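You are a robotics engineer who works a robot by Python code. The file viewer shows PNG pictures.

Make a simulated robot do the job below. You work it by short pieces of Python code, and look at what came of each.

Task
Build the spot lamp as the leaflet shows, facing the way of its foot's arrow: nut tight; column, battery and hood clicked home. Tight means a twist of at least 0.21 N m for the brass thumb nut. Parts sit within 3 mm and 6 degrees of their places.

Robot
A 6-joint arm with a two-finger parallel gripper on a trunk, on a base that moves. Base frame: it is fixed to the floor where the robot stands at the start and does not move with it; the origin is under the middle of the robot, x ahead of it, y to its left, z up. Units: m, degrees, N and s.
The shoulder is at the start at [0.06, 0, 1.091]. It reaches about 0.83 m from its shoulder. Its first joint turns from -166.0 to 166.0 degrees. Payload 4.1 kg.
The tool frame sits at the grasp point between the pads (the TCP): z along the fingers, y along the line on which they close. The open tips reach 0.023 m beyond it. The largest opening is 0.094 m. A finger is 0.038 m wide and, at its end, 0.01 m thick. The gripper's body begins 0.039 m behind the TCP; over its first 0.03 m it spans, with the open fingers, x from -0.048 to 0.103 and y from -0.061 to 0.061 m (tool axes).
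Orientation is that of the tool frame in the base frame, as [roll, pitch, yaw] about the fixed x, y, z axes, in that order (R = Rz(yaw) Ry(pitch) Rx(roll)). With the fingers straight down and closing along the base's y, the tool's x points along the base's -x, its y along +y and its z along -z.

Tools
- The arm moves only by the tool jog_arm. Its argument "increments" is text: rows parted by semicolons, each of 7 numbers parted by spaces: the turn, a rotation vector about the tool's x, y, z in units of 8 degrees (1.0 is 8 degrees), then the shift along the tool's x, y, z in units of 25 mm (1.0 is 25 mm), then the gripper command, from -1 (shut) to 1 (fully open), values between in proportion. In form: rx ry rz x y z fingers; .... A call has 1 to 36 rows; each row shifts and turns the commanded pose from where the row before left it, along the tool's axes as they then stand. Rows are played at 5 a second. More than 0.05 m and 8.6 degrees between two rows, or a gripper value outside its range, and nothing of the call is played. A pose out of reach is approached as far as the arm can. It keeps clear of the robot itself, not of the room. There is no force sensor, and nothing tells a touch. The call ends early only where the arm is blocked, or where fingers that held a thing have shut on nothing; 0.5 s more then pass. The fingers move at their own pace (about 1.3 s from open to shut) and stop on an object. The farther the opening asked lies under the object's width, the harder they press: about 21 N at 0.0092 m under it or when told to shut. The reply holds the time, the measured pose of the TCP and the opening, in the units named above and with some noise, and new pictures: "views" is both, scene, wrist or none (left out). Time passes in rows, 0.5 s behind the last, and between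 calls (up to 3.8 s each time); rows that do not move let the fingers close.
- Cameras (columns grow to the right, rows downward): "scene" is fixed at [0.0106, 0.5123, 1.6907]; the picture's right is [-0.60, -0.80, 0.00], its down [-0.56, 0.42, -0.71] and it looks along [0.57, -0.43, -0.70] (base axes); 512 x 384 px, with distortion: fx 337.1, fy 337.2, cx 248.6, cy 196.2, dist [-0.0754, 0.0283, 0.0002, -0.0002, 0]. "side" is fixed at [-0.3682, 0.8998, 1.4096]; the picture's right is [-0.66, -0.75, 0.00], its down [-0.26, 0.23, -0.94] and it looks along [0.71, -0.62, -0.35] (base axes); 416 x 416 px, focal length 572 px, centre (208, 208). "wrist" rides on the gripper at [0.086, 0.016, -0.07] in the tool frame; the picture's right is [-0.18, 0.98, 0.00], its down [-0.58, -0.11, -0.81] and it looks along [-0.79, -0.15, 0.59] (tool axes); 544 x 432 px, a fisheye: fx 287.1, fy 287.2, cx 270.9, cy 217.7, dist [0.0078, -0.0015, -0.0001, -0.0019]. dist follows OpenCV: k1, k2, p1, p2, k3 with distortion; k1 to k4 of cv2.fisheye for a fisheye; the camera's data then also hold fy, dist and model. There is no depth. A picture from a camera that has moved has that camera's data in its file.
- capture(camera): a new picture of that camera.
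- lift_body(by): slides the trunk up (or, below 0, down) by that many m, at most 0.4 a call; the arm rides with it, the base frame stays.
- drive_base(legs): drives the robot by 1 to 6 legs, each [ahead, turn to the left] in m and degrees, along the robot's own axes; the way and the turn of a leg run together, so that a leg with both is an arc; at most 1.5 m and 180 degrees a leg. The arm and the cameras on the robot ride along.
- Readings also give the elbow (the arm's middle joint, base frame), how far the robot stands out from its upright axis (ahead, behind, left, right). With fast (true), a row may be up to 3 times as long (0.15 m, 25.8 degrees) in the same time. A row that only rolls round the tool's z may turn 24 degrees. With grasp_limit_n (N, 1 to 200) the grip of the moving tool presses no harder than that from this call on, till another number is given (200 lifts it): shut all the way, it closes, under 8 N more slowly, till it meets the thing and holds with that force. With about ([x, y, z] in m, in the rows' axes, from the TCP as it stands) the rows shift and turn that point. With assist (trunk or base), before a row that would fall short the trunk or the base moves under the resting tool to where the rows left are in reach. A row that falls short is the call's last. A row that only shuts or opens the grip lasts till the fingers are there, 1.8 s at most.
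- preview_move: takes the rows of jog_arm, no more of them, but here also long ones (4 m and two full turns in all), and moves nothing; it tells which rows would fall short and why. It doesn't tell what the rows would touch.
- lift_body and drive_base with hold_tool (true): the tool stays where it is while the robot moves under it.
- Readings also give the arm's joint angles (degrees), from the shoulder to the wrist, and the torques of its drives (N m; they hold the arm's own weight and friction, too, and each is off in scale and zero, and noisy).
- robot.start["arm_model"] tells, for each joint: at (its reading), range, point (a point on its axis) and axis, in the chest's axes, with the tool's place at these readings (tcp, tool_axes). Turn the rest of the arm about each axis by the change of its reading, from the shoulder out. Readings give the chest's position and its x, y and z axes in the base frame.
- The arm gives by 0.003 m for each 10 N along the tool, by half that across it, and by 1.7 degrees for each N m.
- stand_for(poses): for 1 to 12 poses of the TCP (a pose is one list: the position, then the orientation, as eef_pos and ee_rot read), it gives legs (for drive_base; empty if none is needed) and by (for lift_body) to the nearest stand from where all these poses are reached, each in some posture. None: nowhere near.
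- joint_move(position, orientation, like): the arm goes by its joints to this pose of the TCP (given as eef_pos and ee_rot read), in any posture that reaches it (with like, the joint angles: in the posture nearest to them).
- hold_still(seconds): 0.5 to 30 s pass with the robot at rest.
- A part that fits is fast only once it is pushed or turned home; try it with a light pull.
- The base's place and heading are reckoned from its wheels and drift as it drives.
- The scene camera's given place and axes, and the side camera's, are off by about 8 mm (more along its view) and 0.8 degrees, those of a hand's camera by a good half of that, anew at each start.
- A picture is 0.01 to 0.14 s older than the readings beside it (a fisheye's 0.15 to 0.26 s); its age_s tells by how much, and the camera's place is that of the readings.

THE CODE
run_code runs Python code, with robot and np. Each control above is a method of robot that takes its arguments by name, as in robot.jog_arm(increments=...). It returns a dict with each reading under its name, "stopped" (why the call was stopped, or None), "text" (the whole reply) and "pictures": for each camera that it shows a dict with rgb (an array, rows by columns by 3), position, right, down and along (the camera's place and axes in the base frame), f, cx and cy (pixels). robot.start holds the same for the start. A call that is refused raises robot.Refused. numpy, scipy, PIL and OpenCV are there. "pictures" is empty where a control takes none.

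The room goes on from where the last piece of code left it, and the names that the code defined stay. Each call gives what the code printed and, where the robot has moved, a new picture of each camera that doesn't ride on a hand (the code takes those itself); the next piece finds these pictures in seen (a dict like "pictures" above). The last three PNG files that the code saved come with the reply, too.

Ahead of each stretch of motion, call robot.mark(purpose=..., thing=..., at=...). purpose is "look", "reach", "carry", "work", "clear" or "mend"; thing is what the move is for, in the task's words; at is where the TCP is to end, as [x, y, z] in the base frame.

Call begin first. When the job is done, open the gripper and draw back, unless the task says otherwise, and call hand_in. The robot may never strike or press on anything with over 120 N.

Request:
begin()

```text
The code runs in /workdir/runs/start0.
t: 0.0
eef_pos: [0.383, -0.1857, 1.0697]
ee_rot: [-180.0, 0.0, -180.0]
finger_gap: 0.0939
joint angles: [29.8, 6.0, 0.0, 116.6, 0.0, 57.4, -29.8]
joint torques: [-0.35, -9.73, -0.37, -4.57, 0.06, 0.04, 0.05]
elbow: [0.1221, -0.0341, 1.3964]
trunk travel left (down, up): [-0.521, 0.069]
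robot x, y, heading: [0.0019, -0.0007, 0.1]
stands out: [0.437, 0.255, 0.276, 0.268]
chest position: [0.0005, -0.0001, 1.0908]
chest axes: [[1.0, 0.0, 0.0], [0.0, 1.0, 0.0], [0.0, 0.0, 1.0]]
at 0 s; pictures: scene, side
```

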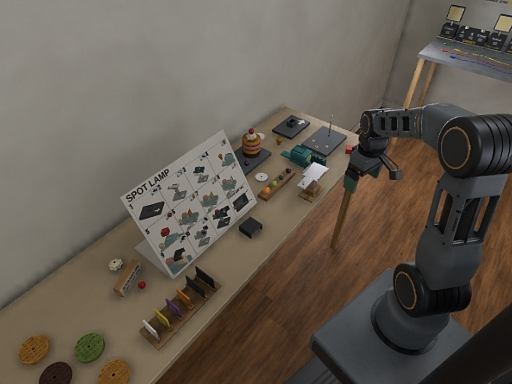

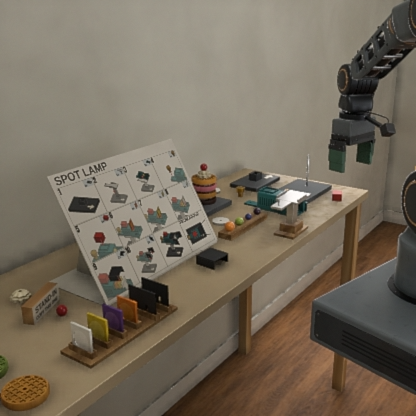

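```python
from PIL import Image
import cv2
print({k:(v if k!='pictures' else list(v.keys())) for k,v in robot.start.items()})
P=robot.start['pictures']
for k,v in P.items(): print(k,{a:b for a,b in v.items() if a!='rgb'})
def crop(pic,box,s,name):
    im=Image.fromarray(np.asarray(pic['rgb']).astype(np.uint8)).crop(box)
    im=im.resize((int(im.width*s),int(im.height*s)),Image.BICUBIC); im.save(name)
crop(P['scene'],(110,120,270,290),6,'a.png')
crop(P['side'],(40,130,230,310),5.5,'b.png')
w=robot.capture(camera='wrist')
print(w.keys()); 
crop(w['pictures']['wrist'],(0,0,544,432),2,'c.png')
print({a:b for a,b in w['pictures']['wrist'].items() if a!='rgb'})
```

```text
{'stopped': None, 'text': 't: 0.0\neef_pos: [0.383, -0.1857, 1.0697]\nee_rot: [-180.0, 0.0, -180.0]\nfinger_gap: 0.0939\njoint angles: [29.8, 6.0, 0.0, 116.6, 0.0, 57.4, -29.8]\njoint torques: [-0.35, -9.73, -0.37, -4.57, 0.06, 0.04, 0.05]\nelbow: [0.1221, -0.0341, 1.3964]\ntrunk travel left (down, up): [-0.521, 0.069]\nrobot x, y, heading: [0.0019, -0.0007, 0.1]\nstands out: [0.437, 0.255, 0.276, 0.268]\nchest position: [0.0005, -0.0001, 1.0908]\nchest axes: [[1.0, 0.0, 0.0], [0.0, 1.0, 0.0], [0.0, 0.0, 1.0]]', 't': 0.0, 'eef_pos': [0.383, -0.1857, 1.0697], 'ee_rot': [-180.0, 0.0, -180.0], 'finger_gap': 0.0939, 'joint angles': [29.8, 6.0, 0.0, 116.6, 0.0, 57.4, -29.8], 'joint torques': [-0.35, -9.73, -0.37, -4.57, 0.06, 0.04, 0.05], 'elbow': [0.1221, -0.0341, 1.3964], 'trunk travel left (down, up)': [-0.521, 0.069], 'robot x, y, heading': [0.0019, -0.0007, 0.1], 'stands out': [0.437, 0.255, 0.276, 0.268], 'chest position': [0.0005, -0.0001, 1.0908], 'chest axes': [[1.0, 0.0, 0.0], [0.0, 1.0, 0.0], [0.0, 0.0, 1.0]], 'pictures': ['scene', 'wrist', 'side'], 'arm_model': {'at': [29.8, 6.02, 0.0, 116.57, 0.0, 57.41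, -29.8], 'range': [[-164.0, 164.0], [-84.0, 118.0], [0.0, 0.0], [2.0, 147.0], [-164.0, 164.0], [-115.0, 115.0], [-172.0, 172.0]], 'point': [[0.06, 0.0, -0.1608], [0.06, 0.0, 0.0001], [0.0685, -0.0049, 0.0932], [0.1197, -0.0342, 0.3067], [0.2155, -0.089, 0.2792], [0.3829, -0.1849, 0.1558], [0.3829, -0.1849, 0.0858]], 'axis': [[0.0, 0.0, -1.0], [0.4969, 0.8678, 0.0], [0.0, 0.0, 0.0], [0.4969, 0.8678, 0.0], [0.7311, -0.4187, -0.5387], [0.4969, 0.8678, 0.0], [0.0, 0.0, -1.0]], 'slides': [False, False, False, False, False, False, False], 'tcp': [0.3829, -0.1849, -0.0212], 'tool_axes': [[-1.0, -0.0001, 0.0], [-0.0001, 1.0, 0.0], [0.0, 0.0, -1.0]]}}
scene {'position': array([0.0106, 0.5123, 1.6907]), 'right': array([-0.6034, -0.7974,  0.    ]), 'down': array([-0.5575,  0.4218, -0.715 ]), 'along': array([ 0.5702, -0.4314, -0.6991]), 'f': 337.1, 'cx': 248.6, 'cy': 196.2, 'fy': 337.2, 'dist': array([-0.0754,  0.0283,  0.0002, -0.0002,  0.    ]), 'model': 'radial', 'age_s': 0.082}
wrist {'position': array([ 0.2976, -0.1687,  1.1395]), 'right': array([ 1.833e-01,  9.830e-01, -1.000e-04]), 'down': array([ 0.5816, -0.1084,  0.8062]), 'along': array([ 0.7926, -0.1478, -0.5916]), 'f': 287.1, 'cx': 270.9, 'cy': 217.7, 'fy': 287.2, 'dist': array([ 0.0078, -0.0015, -0.0001, -0.0019]), 'model': 'fisheye', 'age_s': 0.175}
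side {'position': array([-0.3682,  0.8998,  1.4096]), 'right': array([-0.6576, -0.7534,  0.    ]), 'down': array([-0.2607,  0.2276, -0.9382]), 'along': array([ 0.7068, -0.617 , -0.346 ]), 'f': 571.5, 'cx': 208.0, 'cy': 208.0, 'age_s': 0.062}
dict_keys(['stopped', 'text', 'taken', 'pictures'])
{'position': array([ 0.2976, -0.1687,  1.1395]), 'right': array([ 1.833e-01,  9.830e-01, -1.000e-04]), 'down': array([ 0.5816, -0.1084,  0.8062]), 'along': array([ 0.7926, -0.1478, -0.5916]), 'f': 287.1, 'cx': 270.9, 'cy': 217.7, 'fy': 287.2, 'dist': array([ 0.0078, -0.0015, -0.0001, -0.0019]), 'model': 'fisheye', 'age_s': 0.175}
at 0 s; pictures: a.png, b.png, c.png
```

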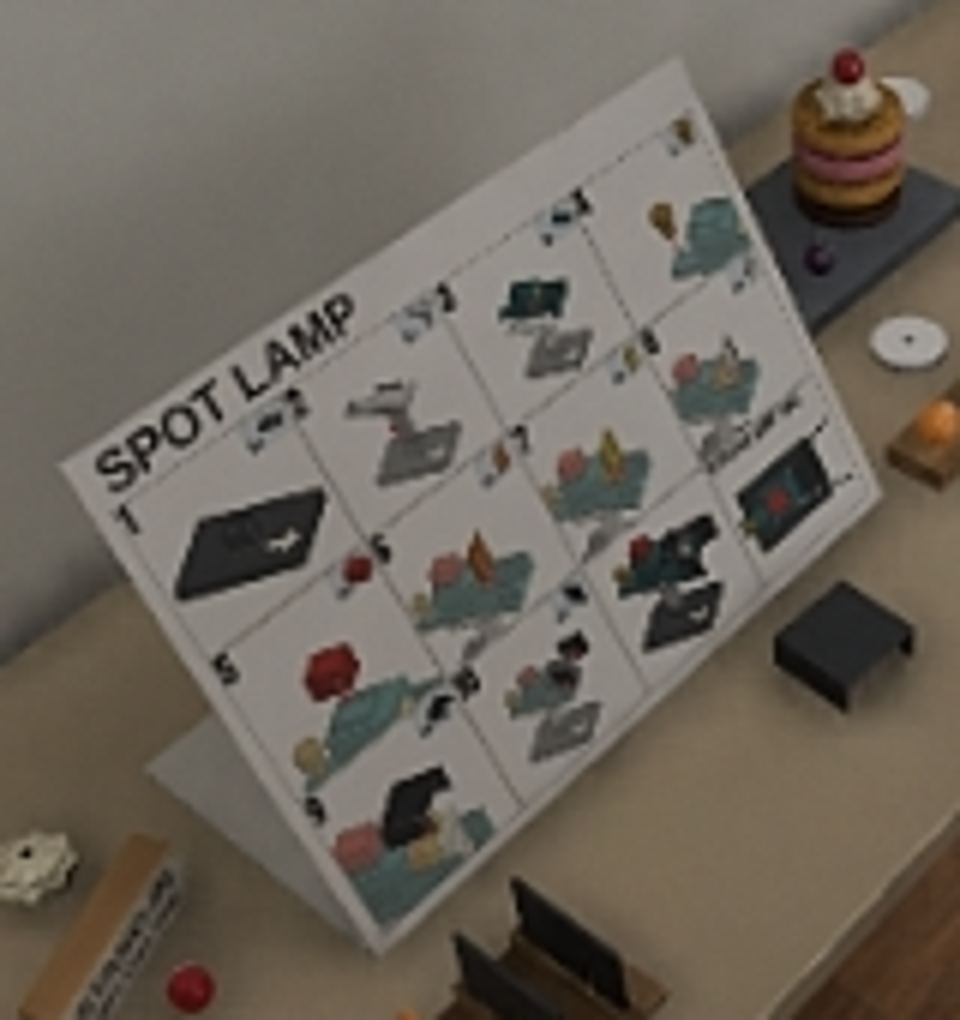

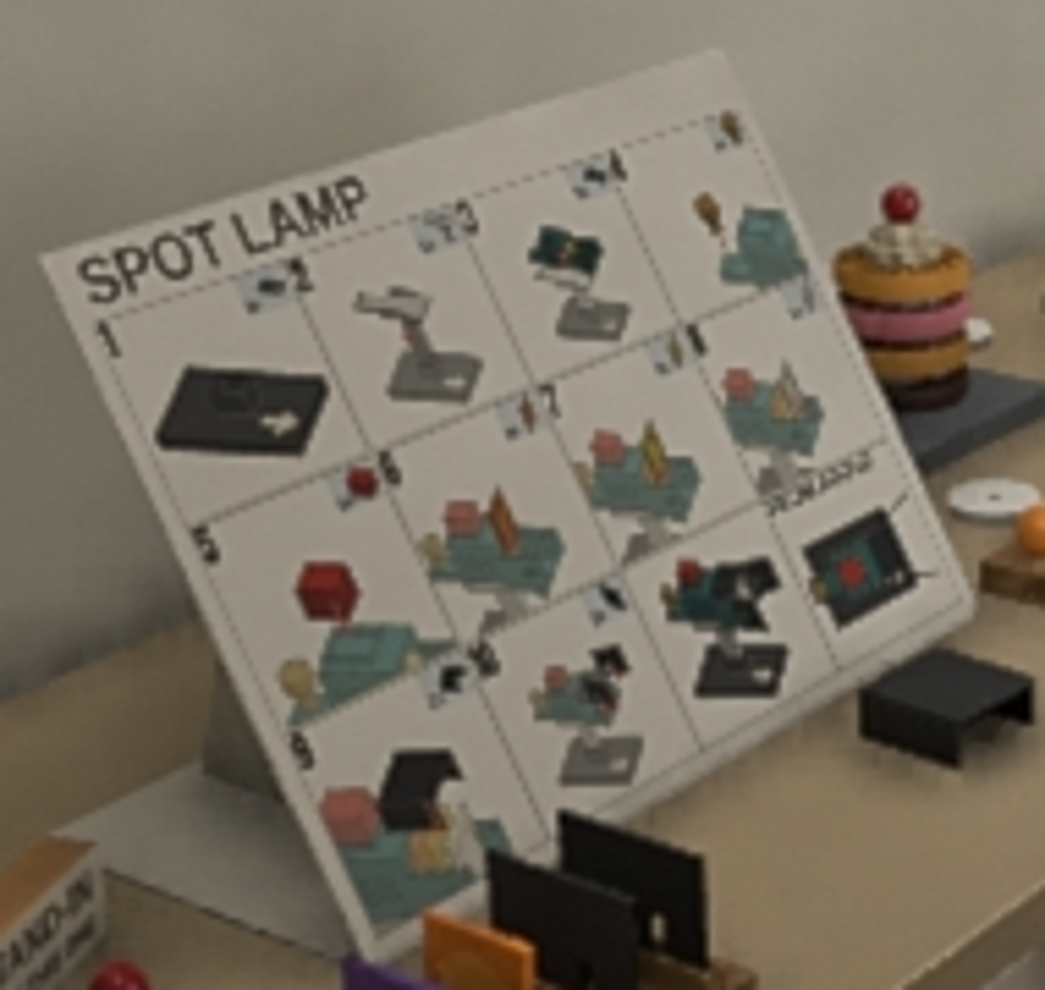

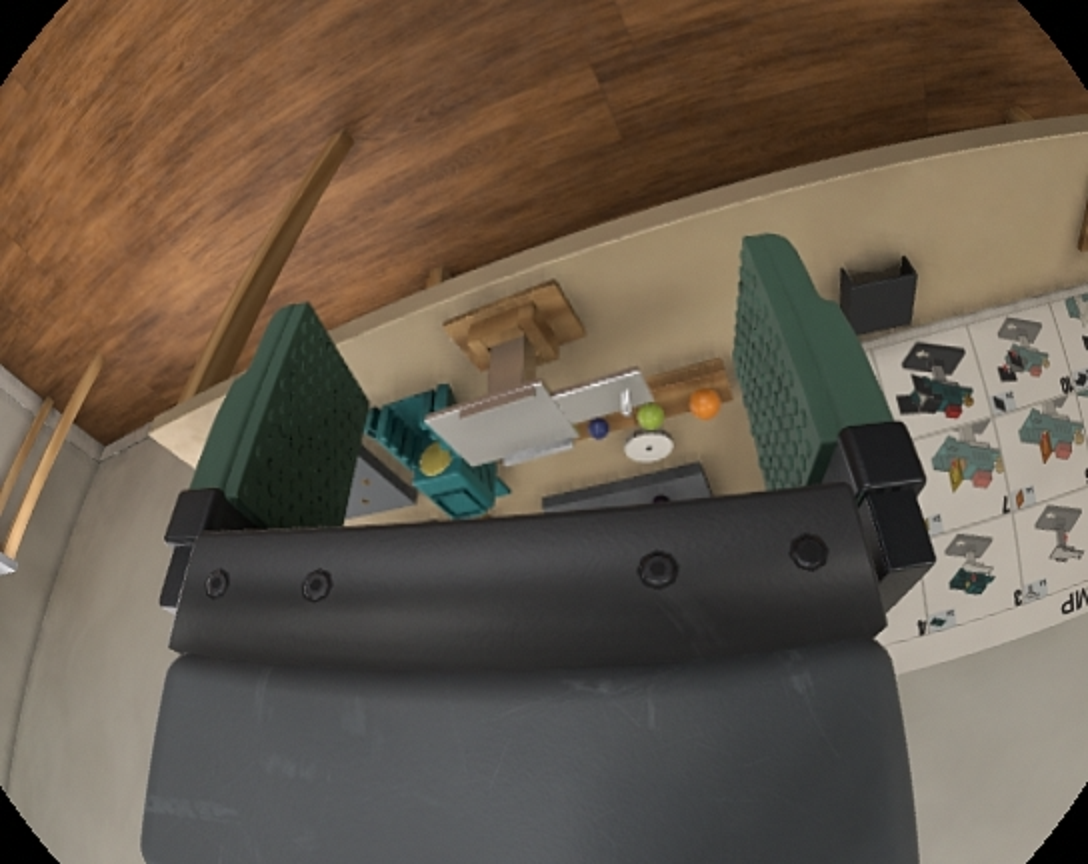

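```python
def grab(cam,n=6):
    ps=[robot.capture(camera=cam)['pictures'][cam] for i in range(n)]
    p=dict(ps[-1]); p['rgb']=np.mean([np.asarray(q['rgb'],float) for q in ps],0)
    return p
def crop(pic,box,s,name,gain=1.0,gamma=1.0,rot=0):
    a=np.clip(np.asarray(pic['rgb'],float)*gain/255,0,1)**gamma*255
    x0,y0,x1,y1=box
    a=a[y0:y1,x0:x1].astype(np.float32)
    a=cv2.resize(a,None,fx=s,fy=s,interpolation=cv2.INTER_LANCZOS4)
    im=Image.fromarray(np.clip(a,0,255).astype(np.uint8))
    if rot: im=im.rotate(rot,expand=True)
    im.save(name)
S0=grab('scene',10); D0=grab('side',10); W0=grab('wrist',6)
crop(S0,(230,100,370,240),8,'a.png',1.3,0.8)
crop(D0,(180,145,360,275),7,'b.png',1.3,0.8)
crop(S0,(95,240,235,360),8,'c.png',1.3,0.8)
```

```text
at 0 s; pictures: a.png, b.png, c.png
```

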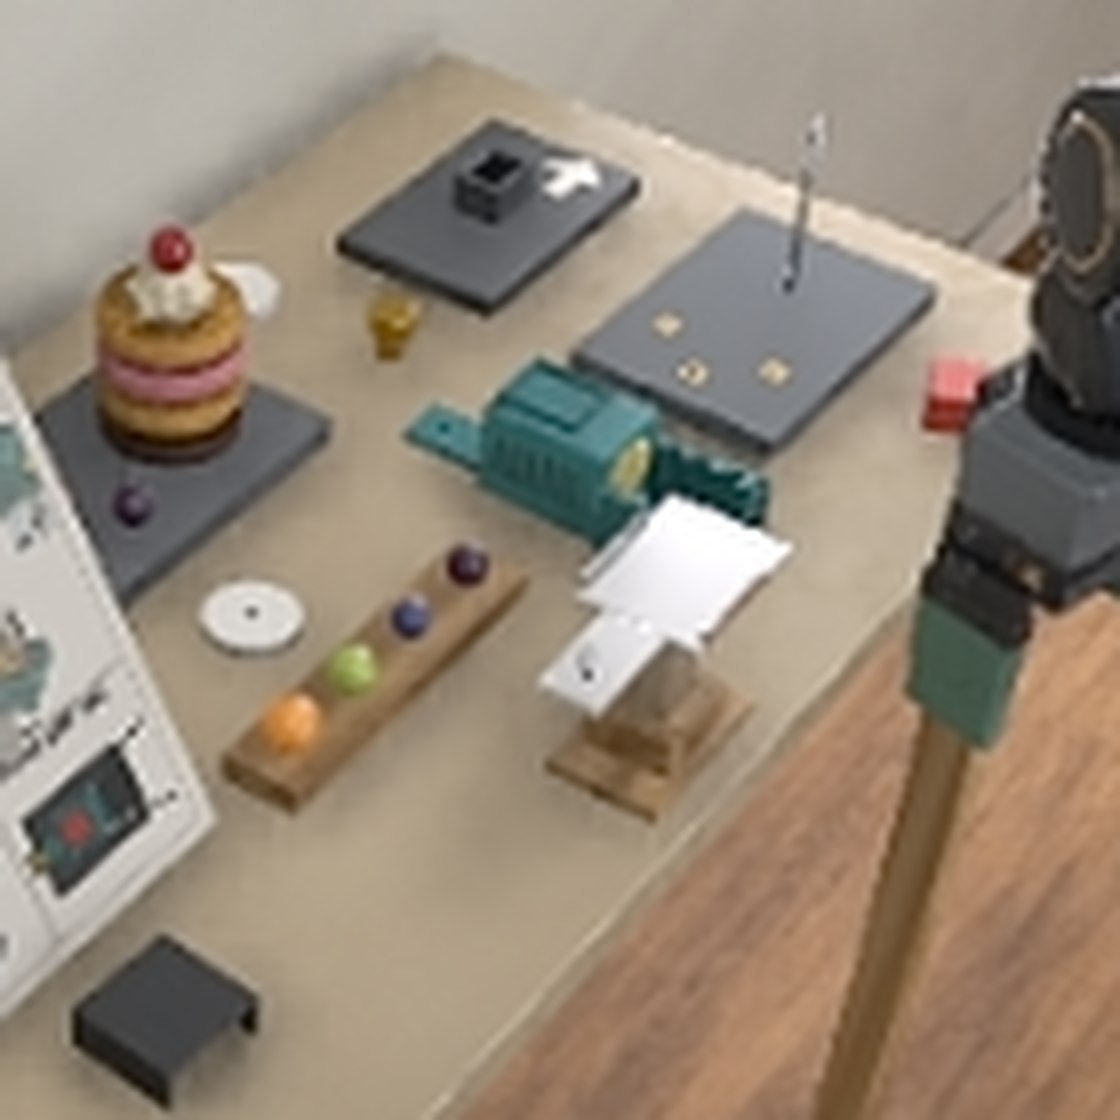

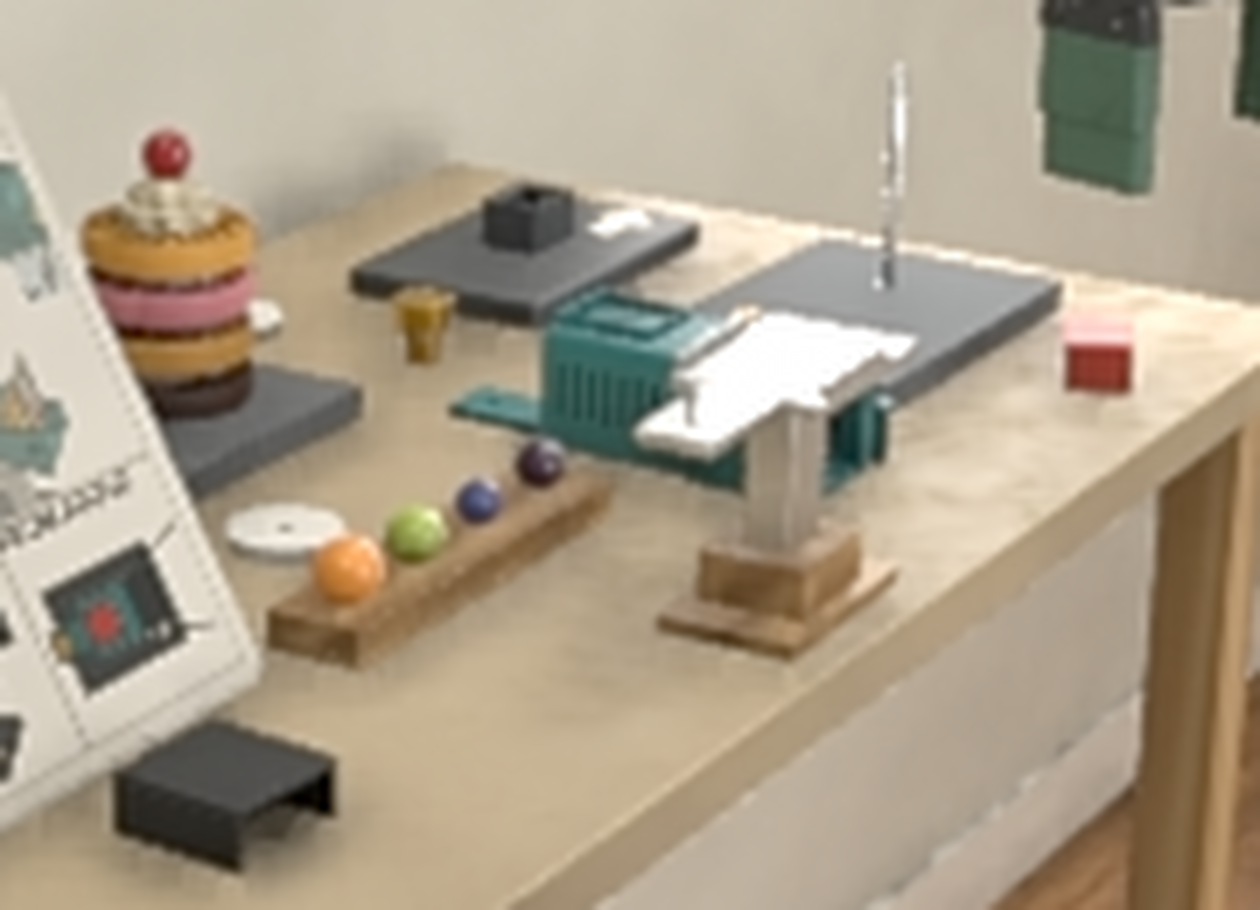

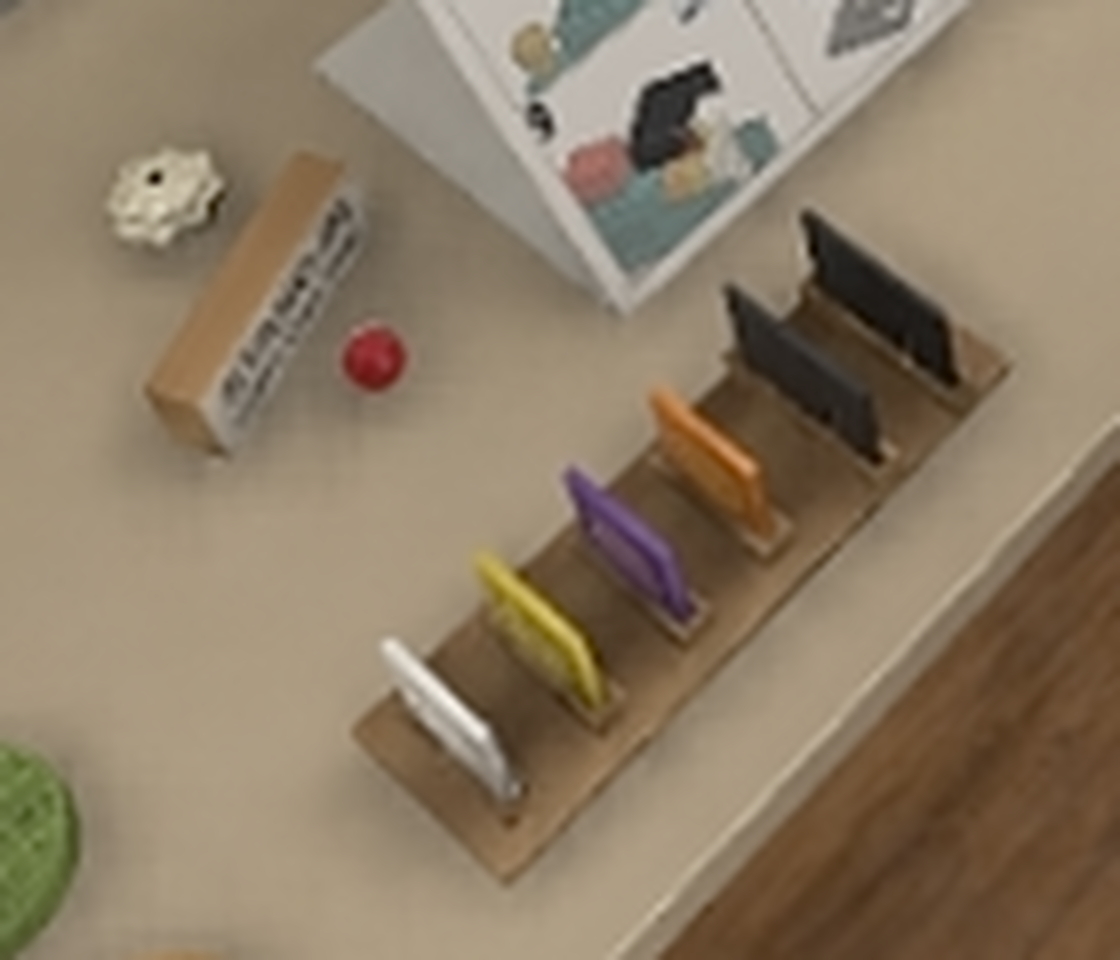

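```python
from scipy.spatial.transform import Rotation as Rot
from scipy.optimize import least_squares
def camR(p):
    M=np.array([p['right'],p['down'],p['along']],float).T
    u,s,vt=np.linalg.svd(M); return u@vt
def Kof(p): return np.array([[p['f'],0,p['cx']],[0,p.get('fy',p['f']),p['cy']],[0,0,1.]])
def ray(p,uv):
    uv=np.array(uv,float).reshape(-1,1,2); K=Kof(p)
    if p.get('model')=='fisheye':
        x=(uv[:,0,0]-K[0,2])/K[0,0]; y=(uv[:,0,1]-K[1,2])/K[1,1]
        td=np.hypot(x,y); k=p['dist']; th=td.copy()
        for i in range(20): th=td/(1+k[0]*th**2+k[1]*th**4+k[2]*th**6+k[3]*th**8)
        s=np.sin(th)/np.maximum(td,1e-9); d=np.c_[x*s,y*s,np.cos(th)]
    else:
        n=cv2.undistortPoints(uv,K,np.array(p.get('dist',np.zeros(5)),float)).reshape(-1,2)
        d=np.c_[n,np.ones(len(n))]; d/=np.linalg.norm(d,axis=1)[:,None]
    d=d@camR(p).T
    return d[0] if len(d)==1 else d
def proj(p,X):
    X=np.array(X,float).reshape(-1,3); c=(X-p['position'])@camR(p); K=Kof(p)
    if p.get('model')=='fisheye':
        r=np.hypot(c[:,0],c[:,1]); th=np.arctan2(r,c[:,2]); k=p['dist']
        td=th*(1+k[0]*th**2+k[1]*th**4+k[2]*th**6+k[3]*th**8); s=td/np.maximum(r,1e-12)
        o=np.c_[K[0,0]*c[:,0]*s+K[0,2],K[1,1]*c[:,1]*s+K[1,2]]
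    else:
        o=cv2.projectPoints(c,np.zeros(3),np.zeros(3),K,np.array(p.get('dist',np.zeros(5)),float))[0].reshape(-1,2)
    return o[0] if len(o)==1 else o
def onz(p,uv,z):
    d=np.atleast_2d(ray(p,uv)); o=p['position']+d*((z-p['position'][2])/d[:,2])[:,None]
    return o[0] if len(o)==1 else o
def tri(*obs):
    A=np.zeros((3,3));b=np.zeros(3)
    for p,uv in obs:
        d=ray(p,uv);M=np.eye(3)-np.outer(d,d);A+=M;b+=M@p['position']
    X=np.linalg.solve(A,b)
    return X,[np.round(proj(p,X)-uv,1) for p,uv in obs]
def un(box,s,xy): return (np.array(xy,float)+0.5)/s-0.5+np.array(box[:2])
np.set_printoptions(precision=4,suppress=True,linewidth=150)
A=lambda x,y:un((230,100),8,(x,y)); B=lambda x,y:un((180,145),7,(x,y))
for n,a,b in [('cherry',(171,249),(167,153)),('orange',(293,722),(349,568)),('green',(351,668),(415,532)),('blue',(410,617),(478,499)),('purple',(467,565),(541,461)),('disc',(251,612),(285,526)),('nuttop',(394,310),(424,296)),('socket',(492,166),(531,193)),('arrow',(570,176),(621,222)),('tablecorner',(441,56),(455,164)),('foot L top',(337,238),(351,272)),('foot near top',(488,298),(533,303)),('foot R top',(640,180),(698,224)),('hood L',(73,1015),(114,780)),('hood near',(167,1075),(240,815)),('hood R',(258,997),(336,757)),('hood nearbottom',(168,1106),(240,868)),('stand near',(653,820),(790,658)),('stud base',(587,677),(692,423)),('batt',(955,375),(1098,330)),('pin base',(789,287),(884,287))]:
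    print(n,*tri((S0,A(*a)),(D0,B(*b))))
Ls=[un((110,120),6,q) for q in [(58,463),(677,57),(884,494),(379,953)]]
Ld=[un((40,130),5.5,q) for q in [(40,255),(717,48),(977,605),(368,965)]]
LC=[]
for a,b in zip(Ls,Ld):
    r=tri((S0,a),(D0,b)); print(r); LC.append(r[0])
LC=np.array(LC)
def rect(p,C,W,H,name=None,gain=1.3,u=(0,1),v=(0,1)):
    uu,vv=np.meshgrid(np.linspace(*u,W),np.linspace(*v,H))
    uu=uu[...,None];vv=vv[...,None]
    X=(1-vv)*((1-uu)*C[0]+uu*C[1])+vv*((1-uu)*C[3]+uu*C[2])
    m=proj(p,X.reshape(-1,3)).reshape(H,W,2).astype(np.float32)
    o=cv2.remap(np.asarray(p['rgb'],np.float32),m[...,0],m[...,1],cv2.INTER_LANCZOS4)
    if name: Image.fromarray(np.clip(o*gain,0,255).astype(np.uint8)).save(name)
    return o
rect(S0,LC,1200,950,'a.png',1.7);rect(D0,LC,1200,950,'b.png',1.5);rect(W0,LC,1200,950,'c.png',1.1);
```

```text
cherry [ 0.9365 -0.21    0.9169] [array([1.9, 0.3]), array([-2.5, -0.4])]
orange [ 0.7062 -0.107   0.8152] [array([2. , 0.3]), array([-2.7, -0.3])]
green [ 0.7189 -0.1546  0.8144] [array([2.1, 0.3]), array([-2.9, -0.2])]
blue [ 0.7318 -0.2037  0.8125] [array([2.1, 0.3]), array([-2.8, -0.2])]
purple [ 0.7429 -0.2518  0.8143] [array([2.1, 0.3]), array([-2.9, -0.2])]
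disc [ 0.7999 -0.1576  0.7925] [array([1.9, 0.3]), array([-2.7, -0.3])]
nuttop [ 0.9322 -0.3664  0.817 ] [array([1.9, 0.3]), array([-2.5, -0.2])]
socket [ 1.0008 -0.5055  0.8253] [array([2.2, 0.3]), array([-3. , -0.2])]
arrow [ 0.9952 -0.568   0.7983] [array([2.1, 0.2]), array([-2.8, -0.1])]
tablecorner [ 1.1759 -0.6249  0.7796] [array([2. , 0.3]), array([-2.7, -0.2])]
foot L top [ 1.0298 -0.4091  0.7968] [array([2. , 0.3]), array([-2.7, -0.3])]
foot near top [ 0.9274 -0.4358  0.7995] [array([1.9, 0.2]), array([-2.5, -0.1])]
foot R top [ 0.97   -0.6019  0.7959] [array([1.8, 0.2]), array([-2.4, -0. ])]
hood L [0.6273 0.0798 0.8082] [array([2. , 0.3]), array([-2.7, -0.4])]
hood near [0.5753 0.0677 0.8094] [array([2.3, 0.4]), array([-3.2, -0.4])]
hood R [0.5858 0.0113 0.8105] [array([2. , 0.3]), array([-2.8, -0.3])]
hood nearbottom [0.5749 0.0676 0.789 ] [array([2.2, 0.4]), array([-3.1, -0.3])]
stand near [ 0.5746 -0.2212  0.786 ] [array([2.1, 0.2]), array([-2.9, -0. ])]
stud base [ 0.5901 -0.1757  0.8911] [array([2.1, 0.2]), array([-2.8, -0. ])]
batt [ 0.7092 -0.5913  0.8053] [array([2.3, 0.1]), array([-3. ,  0.2])]
pin base [ 0.8333 -0.588   0.7974] [array([1.7, 0.1]), array([-2.4,  0.1])]
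(array([0.7327, 0.3985, 1.0566]), [array([2. , 0.5]), array([-2.5, -1. ])])
(array([ 0.8378, -0.0094,  1.055 ]), [array([1.7, 0.4]), array([-2.2, -0.5])])
(array([ 0.6949, -0.0527,  0.7924]), [array([1.7, 0.3]), array([-2.4, -0.3])])
(array([0.5937, 0.3571, 0.7894]), [array([1.8, 0.3]), array([-2.5, -0.5])])
at 0 s; pictures: a.png, b.png, c.png
```

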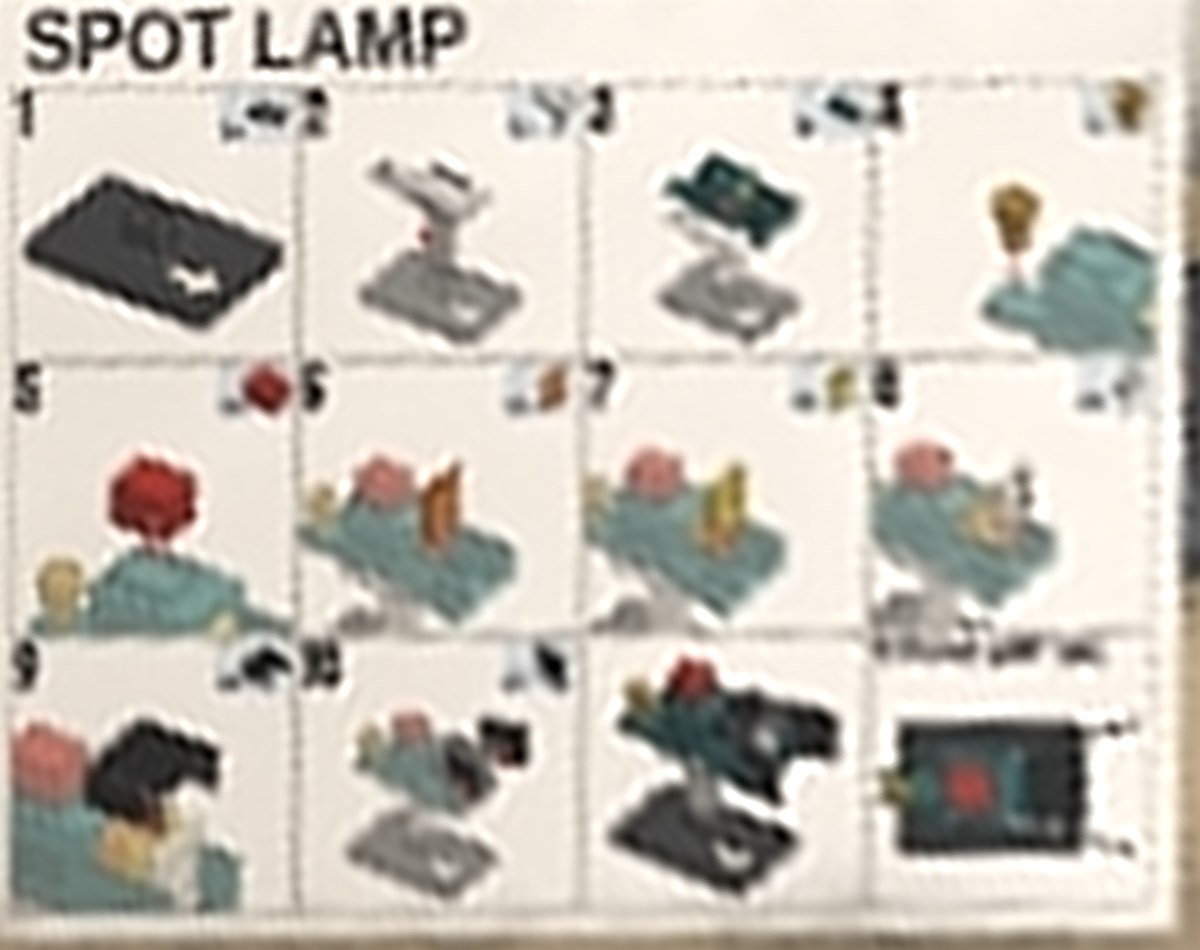

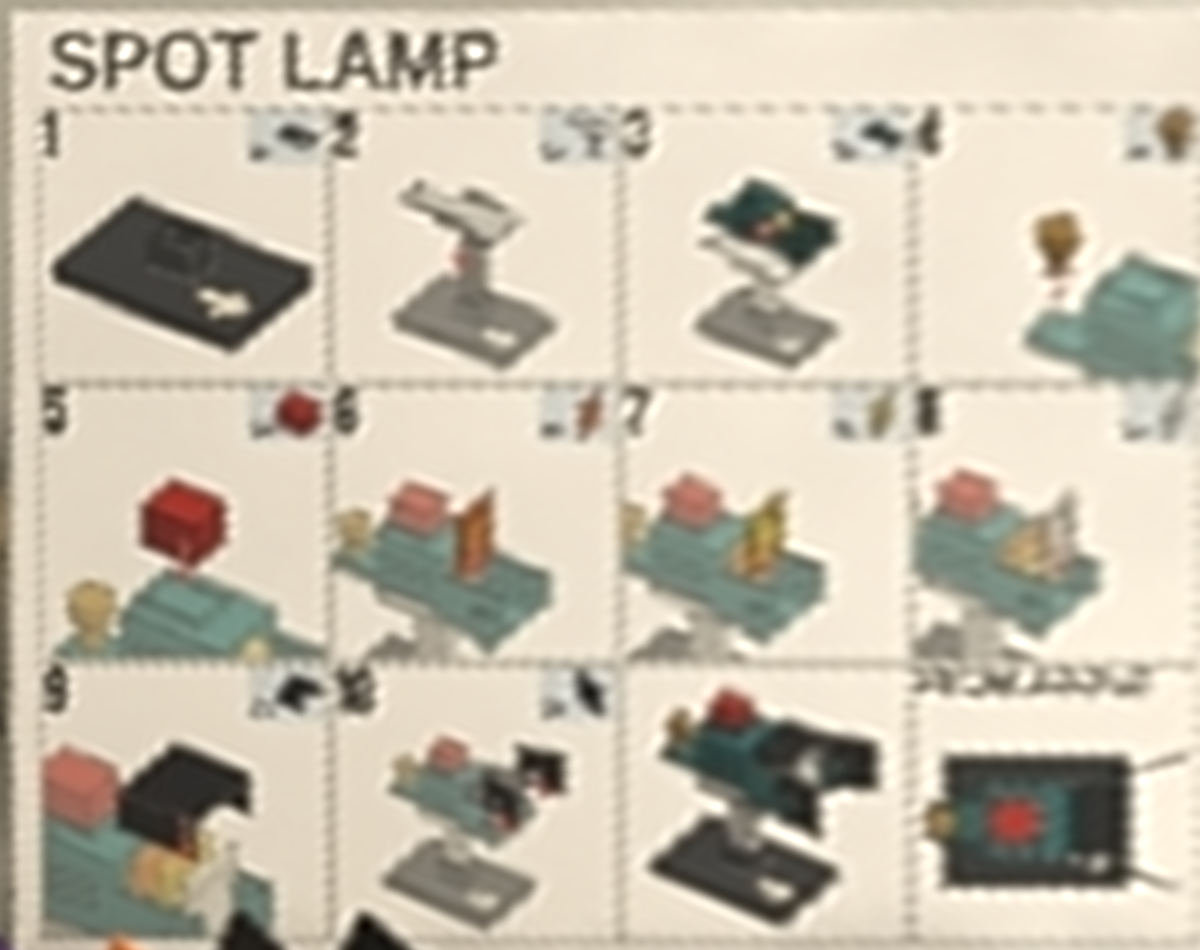

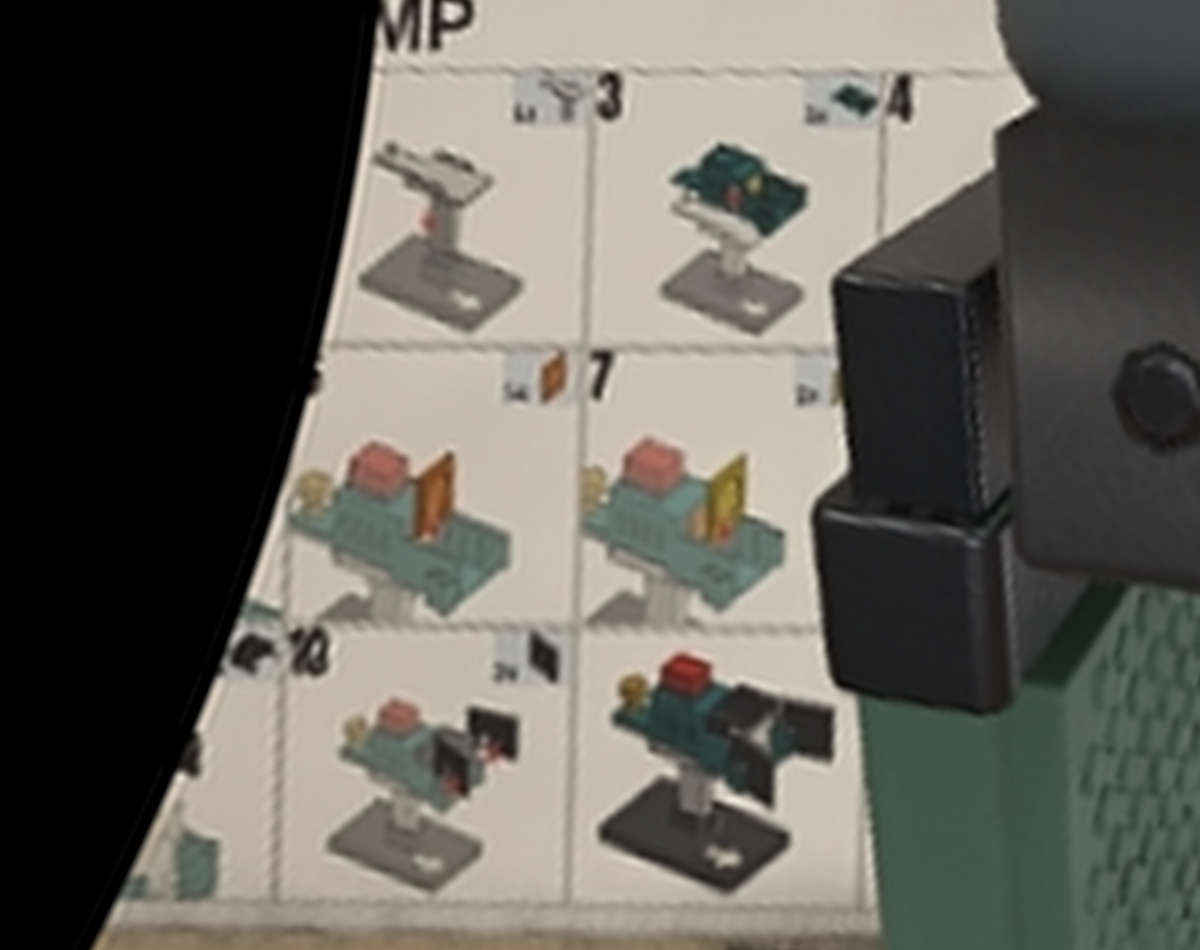

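```python
crop(S0,(0,0,512,384),2.5,'a.png',1.4,0.7)
crop(D0,(0,0,416,416),2.5,'b.png',1.4,0.7)
print(robot.stand_for(poses=[[1.0,-0.505,0.95,180,0,194]]))
print(robot.stand_for(poses=[[1.0,-0.505,0.95,180,0,194],[0.6,-0.25,0.9,180,0,194]]))
print(robot.stand_for(poses=[[1.0,-0.505,0.95,180,0,194],[0.52,0.37,0.85,180,0,194]]))
```

```text
{'stopped': None, 'text': 'legs: [[0.0, -29.7], [0.6047, 0.0], [0.0, 29.7]]\nby: -0.2', 'legs': [[0.0, -29.7], [0.6047, 0.0], [0.0, 29.7]], 'by': -0.2, 'pictures': {}}
{'stopped': None, 'text': 'legs: [[0.0, -54.5], [0.6452, 0.0], [0.0, 54.5]]\nby: 0.0', 'legs': [[0.0, -54.5], [0.6452, 0.0], [0.0, 54.5]], 'by': 0.0, 'pictures': {}}
{'stopped': None, 'text': 'legs: [[0.0, -15.9], [0.546, 0.0], [0.0, 30.9]]\nby: -0.2', 'legs': [[0.0, -15.9], [0.546, 0.0], [0.0, 30.9]], 'by': -0.2, 'pictures': {}}
at 0 s; pictures: scene, side, a.png, b.png
```

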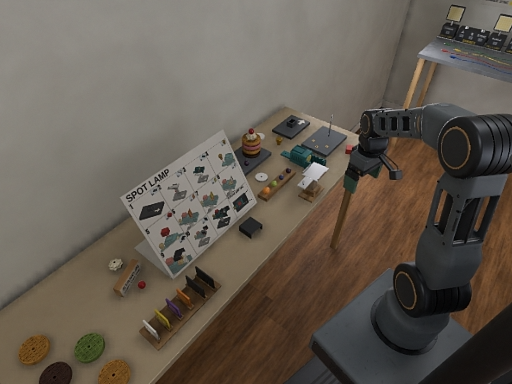

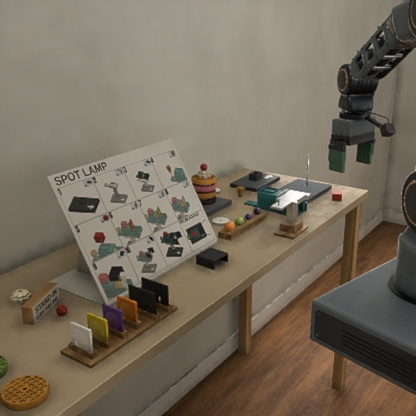

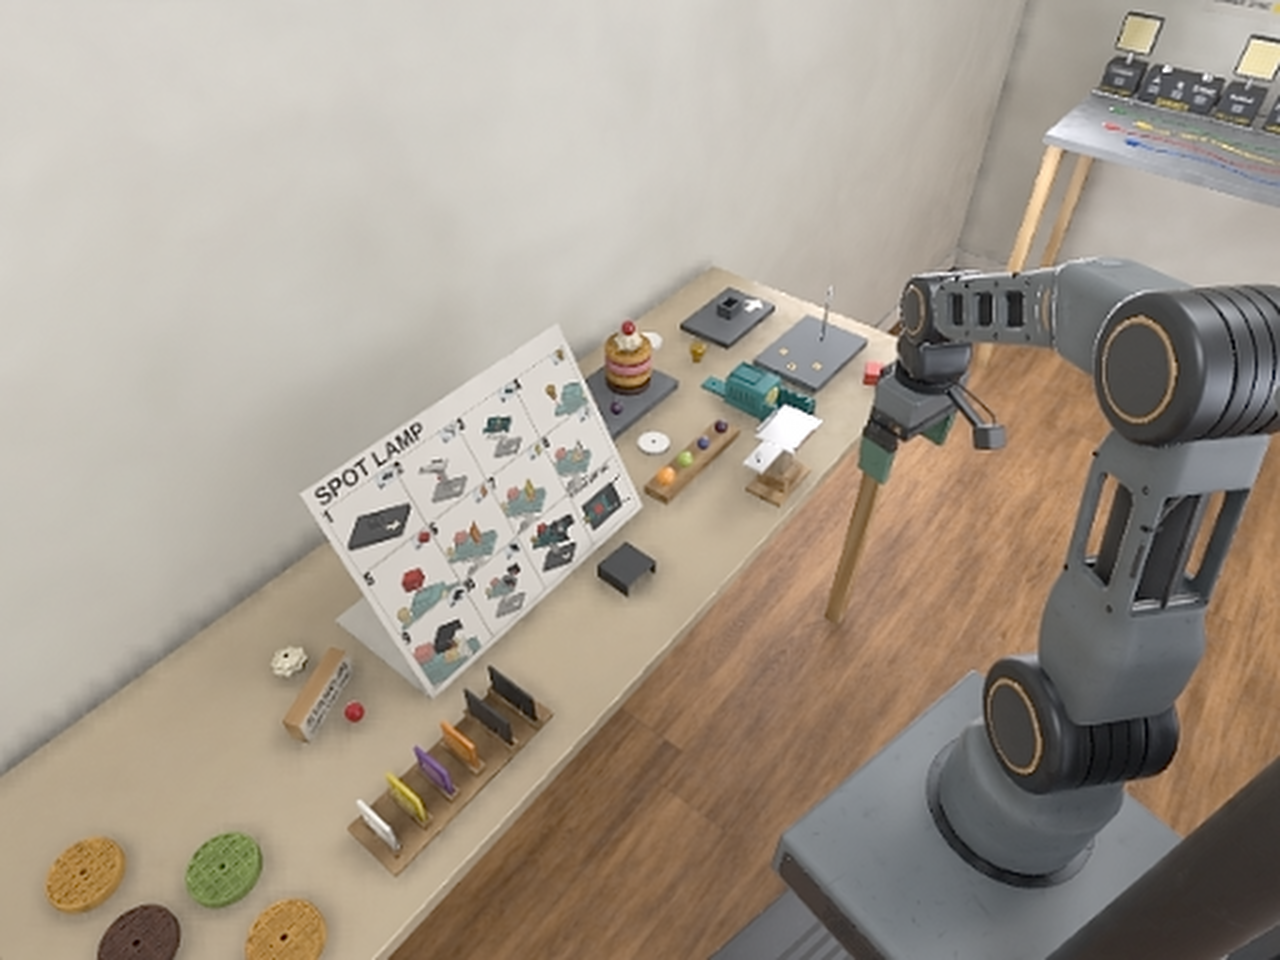

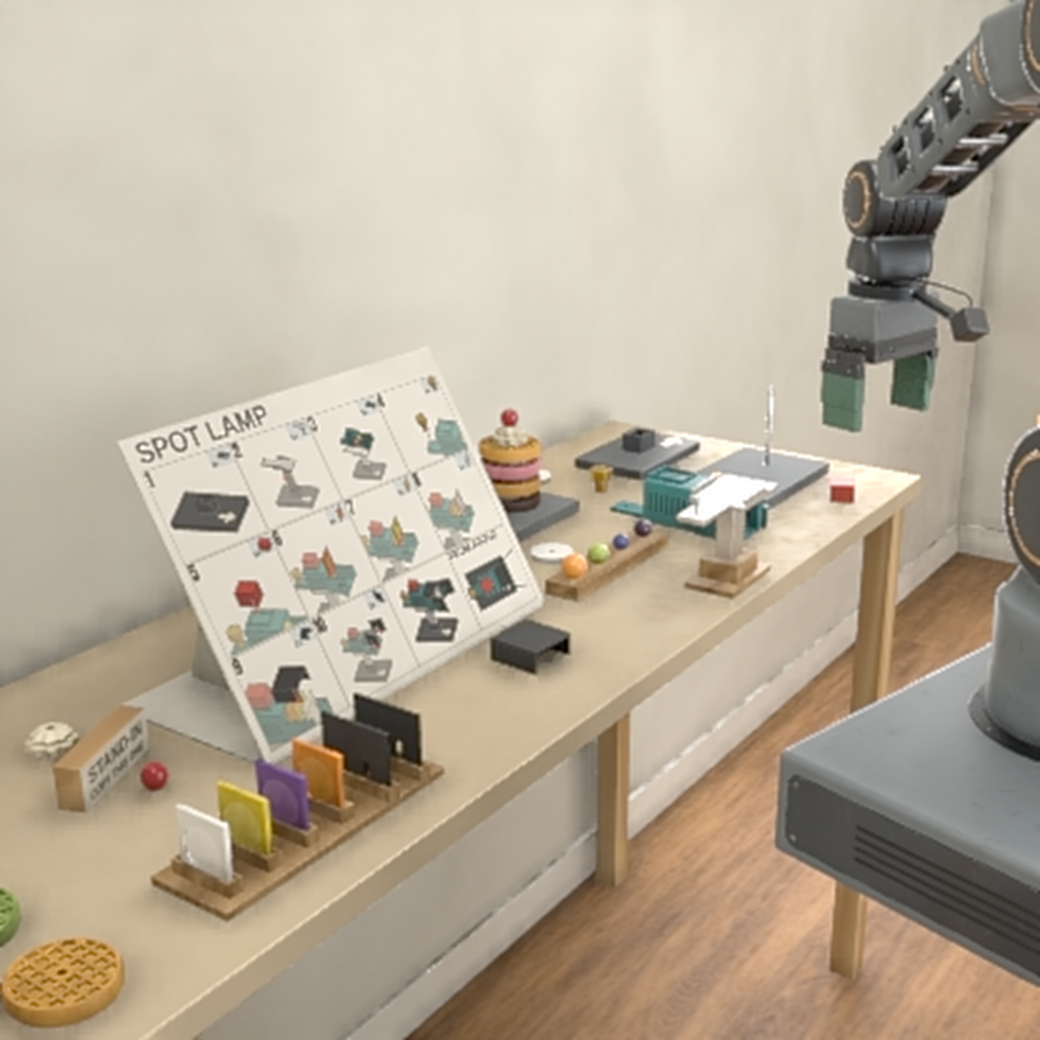

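```python
a_=lambda x,y:un((0,0),2.5,(x,y))
for n,a,b in [('plat FL top',(780,836),(781,755)),('plat FL bot',(776,866),(778,847)),('leg foot',(833,622),(847,976)),('rack near L',(396,872),(229,917)),('rack near R',(553,712),(444,770)),('rack far L',(349,829),(152,880)),('white top far',(359,801),(179,805)),('white top near',(391,829),(225,824)),('door1 top far',(490,667),(355,696)),('door1 top near',(530,698),(418,714)),('cherry2',(355,712),(153,776))]:
    print(n,*tri((S0,a_(*a)),(D0,a_(*b))))
for q in [(380,955),(620,705),(790,515),(850,440)]: print('edge',onz(S0,a_(*q),0.785))
for q in [(150,1035),(600,708),(920,476)]: print('edge',onz(D0,a_(*q),0.785))
print('plat FR',onz(S0,a_(975,672),0.92))
for z in (0.2,0.3,0.4): print('base',onz(S0,a_(712,958),z),onz(S0,a_(790,888),z))
print(tri((D0,a_(920,476)),(D0,a_(920,476)+[0,0.001]))[0] if 0 else '')
c=onz(D0,a_(920,476),0.785)
for dz in (0.02,0.03,0.04): print(proj(D0,c-[0,0,dz])*2.5)
```

```text
plat FL top [0.1815 0.1874 0.9091] [array([3. , 0.5]), array([-4.1,  0. ])]
plat FL bot [0.1799 0.1824 0.8327] [array([2.1, 0.3]), array([-3., -0.])]
leg foot [ 0.7128 -0.7129 -0.0506] [array([2. , 0.3]), array([-3.3, -0.1])]
rack near L [0.4278 0.4915 0.786 ] [array([2.1, 0.3]), array([-3. , -0.6])]
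rack near R [0.4871 0.2489 0.788 ] [array([2.1, 0.4]), array([-3. , -0.4])]
rack far L [0.5005 0.5128 0.7893] [array([1.6, 0.2]), array([-2.2, -0.5])]
white top far [0.4889 0.4911 0.8504] [array([1.6, 0.2]), array([-2.3, -0.5])]
white top near [0.4421 0.4785 0.8508] [array([1.2, 0.2]), array([-1.7, -0.4])]
door1 top far [0.55   0.2931 0.8493] [array([1.9, 0.3]), array([-2.6, -0.5])]
door1 top near [0.4825 0.2785 0.8541] [array([2.4, 0.4]), array([-3.3, -0.5])]
cherry2 [0.6278 0.445  0.7957] [array([1.4, 0.2]), array([-2. , -0.5])]
edge [0.3666 0.5467 0.785 ]
edge [0.4523 0.1815 0.785 ]
edge [ 0.557  -0.2164  0.785 ]
edge [ 0.619  -0.4192  0.785 ]
edge [0.3477 0.5896 0.785 ]
edge [0.479  0.0622 0.785 ]
edge [ 0.6796 -0.7465  0.785 ]
plat FR [ 0.1838 -0.0996  0.92  ]
base [0.2658 0.1347 0.2   ] [ 0.269  -0.0471  0.2   ]
base [0.2487 0.16   0.3   ] [ 0.2517 -0.0096  0.3   ]
base [0.2316 0.1854 0.4   ] [0.2343 0.028  0.4   ]

[917.8542 488.9507]
[917.1599 495.7652]
[916.4681 502.556 ]
at 0 s; pictures: none, as the robot has not moved
```

```python
crop(W0,(170,125,380,270),6,'a.png',1.1,0.8)
AM=robot.start['arm_model']
def T_of(pos,rot):
    T=np.eye(4);T[:3,:3]=Rot.from_euler('xyz',rot,degrees=True).as_matrix();T[:3,3]=pos;return T
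def down(pos,yaw): return T_of(pos,[180,0,yaw])
def fk(q,allpts=False):
    T=np.eye(4);pts=[]
    for i in range(7):
        a=np.array(AM['axis'][i],float);p=np.array(AM['point'][i])
        pts.append(T[:3,:3]@p+T[:3,3])
        if np.linalg.norm(a)<0.5: continue
        R=Rot.from_rotvec(a/np.linalg.norm(a)*np.radians(q[i]-AM['at'][i])).as_matrix()
        M=np.eye(4);M[:3,:3]=R;M[:3,3]=p-R@p;T=T@M
    E=np.eye(4);E[:3,:3]=np.array(AM['tool_axes']).T;E[:3,3]=AM['tcp']
    return (T@E,pts) if allpts else T@E
def camT(p):
    T=np.eye(4);T[:3,:3]=camR(p);T[:3,3]=p['position'];return T
last=robot.start
CMD=T_of(last['eef_pos'],last['ee_rot'])
XN=np.linalg.inv(CMD)@camT(W0);print(XN)
def rows_of(Ts,gs,T0):
    out=[];T=T0
    for N,g in zip(Ts,gs):
        D=np.linalg.inv(T)@N
        r=np.degrees(Rot.from_matrix(D[:3,:3]).as_rotvec())/8;t=D[:3,3]/0.025
        out.append(' '.join('%.5f'%x for x in [*r,*t,g]));T=N
    return '; '.join(out)
def path(T0,wps,v=0.03,w=7.5,blend=0.03,ease=2):
    # rounded polyline through waypoints, eased at both ends
    Ts=[T0]+list(wps)
    cost=[max(np.linalg.norm(b[:3,3]-a[:3,3])/v,np.degrees(Rot.from_matrix(a[:3,:3].T@b[:3,:3]).magnitude())/w,1e-6) for a,b in zip(Ts,Ts[1:])]
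    cum=np.r_[0,np.cumsum(cost)];L=cum[-1]
    def at(s):
        s=min(max(s,0),L);i=min(np.searchsorted(cum,s,'right')-1,len(cost)-1);f=(s-cum[i])/cost[i];a,b=Ts[i],Ts[i+1]
        T=np.eye(4);T[:3,3]=a[:3,3]*(1-f)+b[:3,3]*f
        T[:3,:3]=a[:3,:3]@Rot.from_rotvec(Rot.from_matrix(a[:3,:3].T@b[:3,:3]).as_rotvec()*f).as_matrix();return T
    n=1
    while True:
        vel=np.array([min(1,(k+1)/(ease+1),(n-k)/(ease+1)) for k in range(n)])
        if vel.sum()>=L: break
        n+=1
    ss=np.cumsum(vel)/vel.sum()*L;out=[]
    for s in ss:
        T=at(s);h=min(blend/v,s,L-s)
        if h>1e-6 and len(wps)>1: T[:3,3]=np.mean([at(x)[:3,3] for x in np.linspace(s-h,s+h,9)],0)
        out.append(T)
    return out
G=1.0
def gcmd(gap): return float(np.clip(gap/0.094*2-1,-1,1))
def show(r):
    M=T_of(r['eef_pos'],r['ee_rot'])
    print('t',r['t'],'pos',r['eef_pos'],'rot',r['ee_rot'],'gap',r['finger_gap'],'| meas-cmd mm',np.round((M[:3,3]-CMD[:3,3])*1000,1),'deg',np.round(np.degrees(Rot.from_matrix(M[:3,:3]@CMD[:3,:3].T).as_rotvec()),2),'stopped',r['stopped'])
    print('   q',r['joint angles'],'tau',r['joint torques'],'chest',r['chest position'])
def play(Ts,gs=None,quiet=False,**kw):
    global CMD,G,last
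    if gs is None: gs=[G]*len(Ts)
    r=robot.jog_arm(increments=rows_of(Ts,gs,CMD),**kw)
    CMD=Ts[-1].copy();G=gs[-1];last=r
    if not quiet: show(r)
    if r['stopped']: print(r['text'])
    return r
def go(wps,g=None,v=0.03,w=7.5,blend=0.03,ease=2,**kw):
    if isinstance(wps,np.ndarray): wps=[wps]
    Ts=path(CMD,wps,v,w,blend,ease)
    gs=None if g is None else [g]*len(Ts)
    return play(Ts,gs,**kw)
def prev(wps):
    if isinstance(wps,np.ndarray): wps=[wps]
    Ts=path(CMD,wps,0.05,15)
    print(robot.preview_move(increments=rows_of(Ts,[G]*len(Ts),CMD))['text'])
WP={}
W0['tool']=CMD.copy();W0['rep']=camT(W0);WP[0]=W0
def snap(name='w.png',n=4,s=2,gamma=0.8):
    p=grab('wrist',n);p['rep']=camT(p);p['tool']=T_of(last['eef_pos'],last['ee_rot']);p['cmd']=CMD.copy();p['read']={k:v for k,v in last.items() if k not in('pictures','text')}
    k=len(WP);WP[k]=p
    if name: crop(p,(0,0,544,432),s,name,1.1,gamma)
    print('wrist picture',k,'cam in tool',(np.linalg.inv(p['tool'])@p['rep'])[:3,3]);return p
prev(down([0.60,-0.25,0.99],284));prev([down([0.60,-0.25,0.99],284),down([0.60,-0.25,0.89],284)])
```

```text
[[-0.1833 -0.5816 -0.7926  0.0854]
 [ 0.9831 -0.1084 -0.1478  0.017 ]
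 [ 0.0001 -0.8062  0.5916 -0.0698]
 [ 0.      0.      0.      1.    ]]
every row is in reach
every row is in reach
at 0 s; pictures: scene, side, a.png
```

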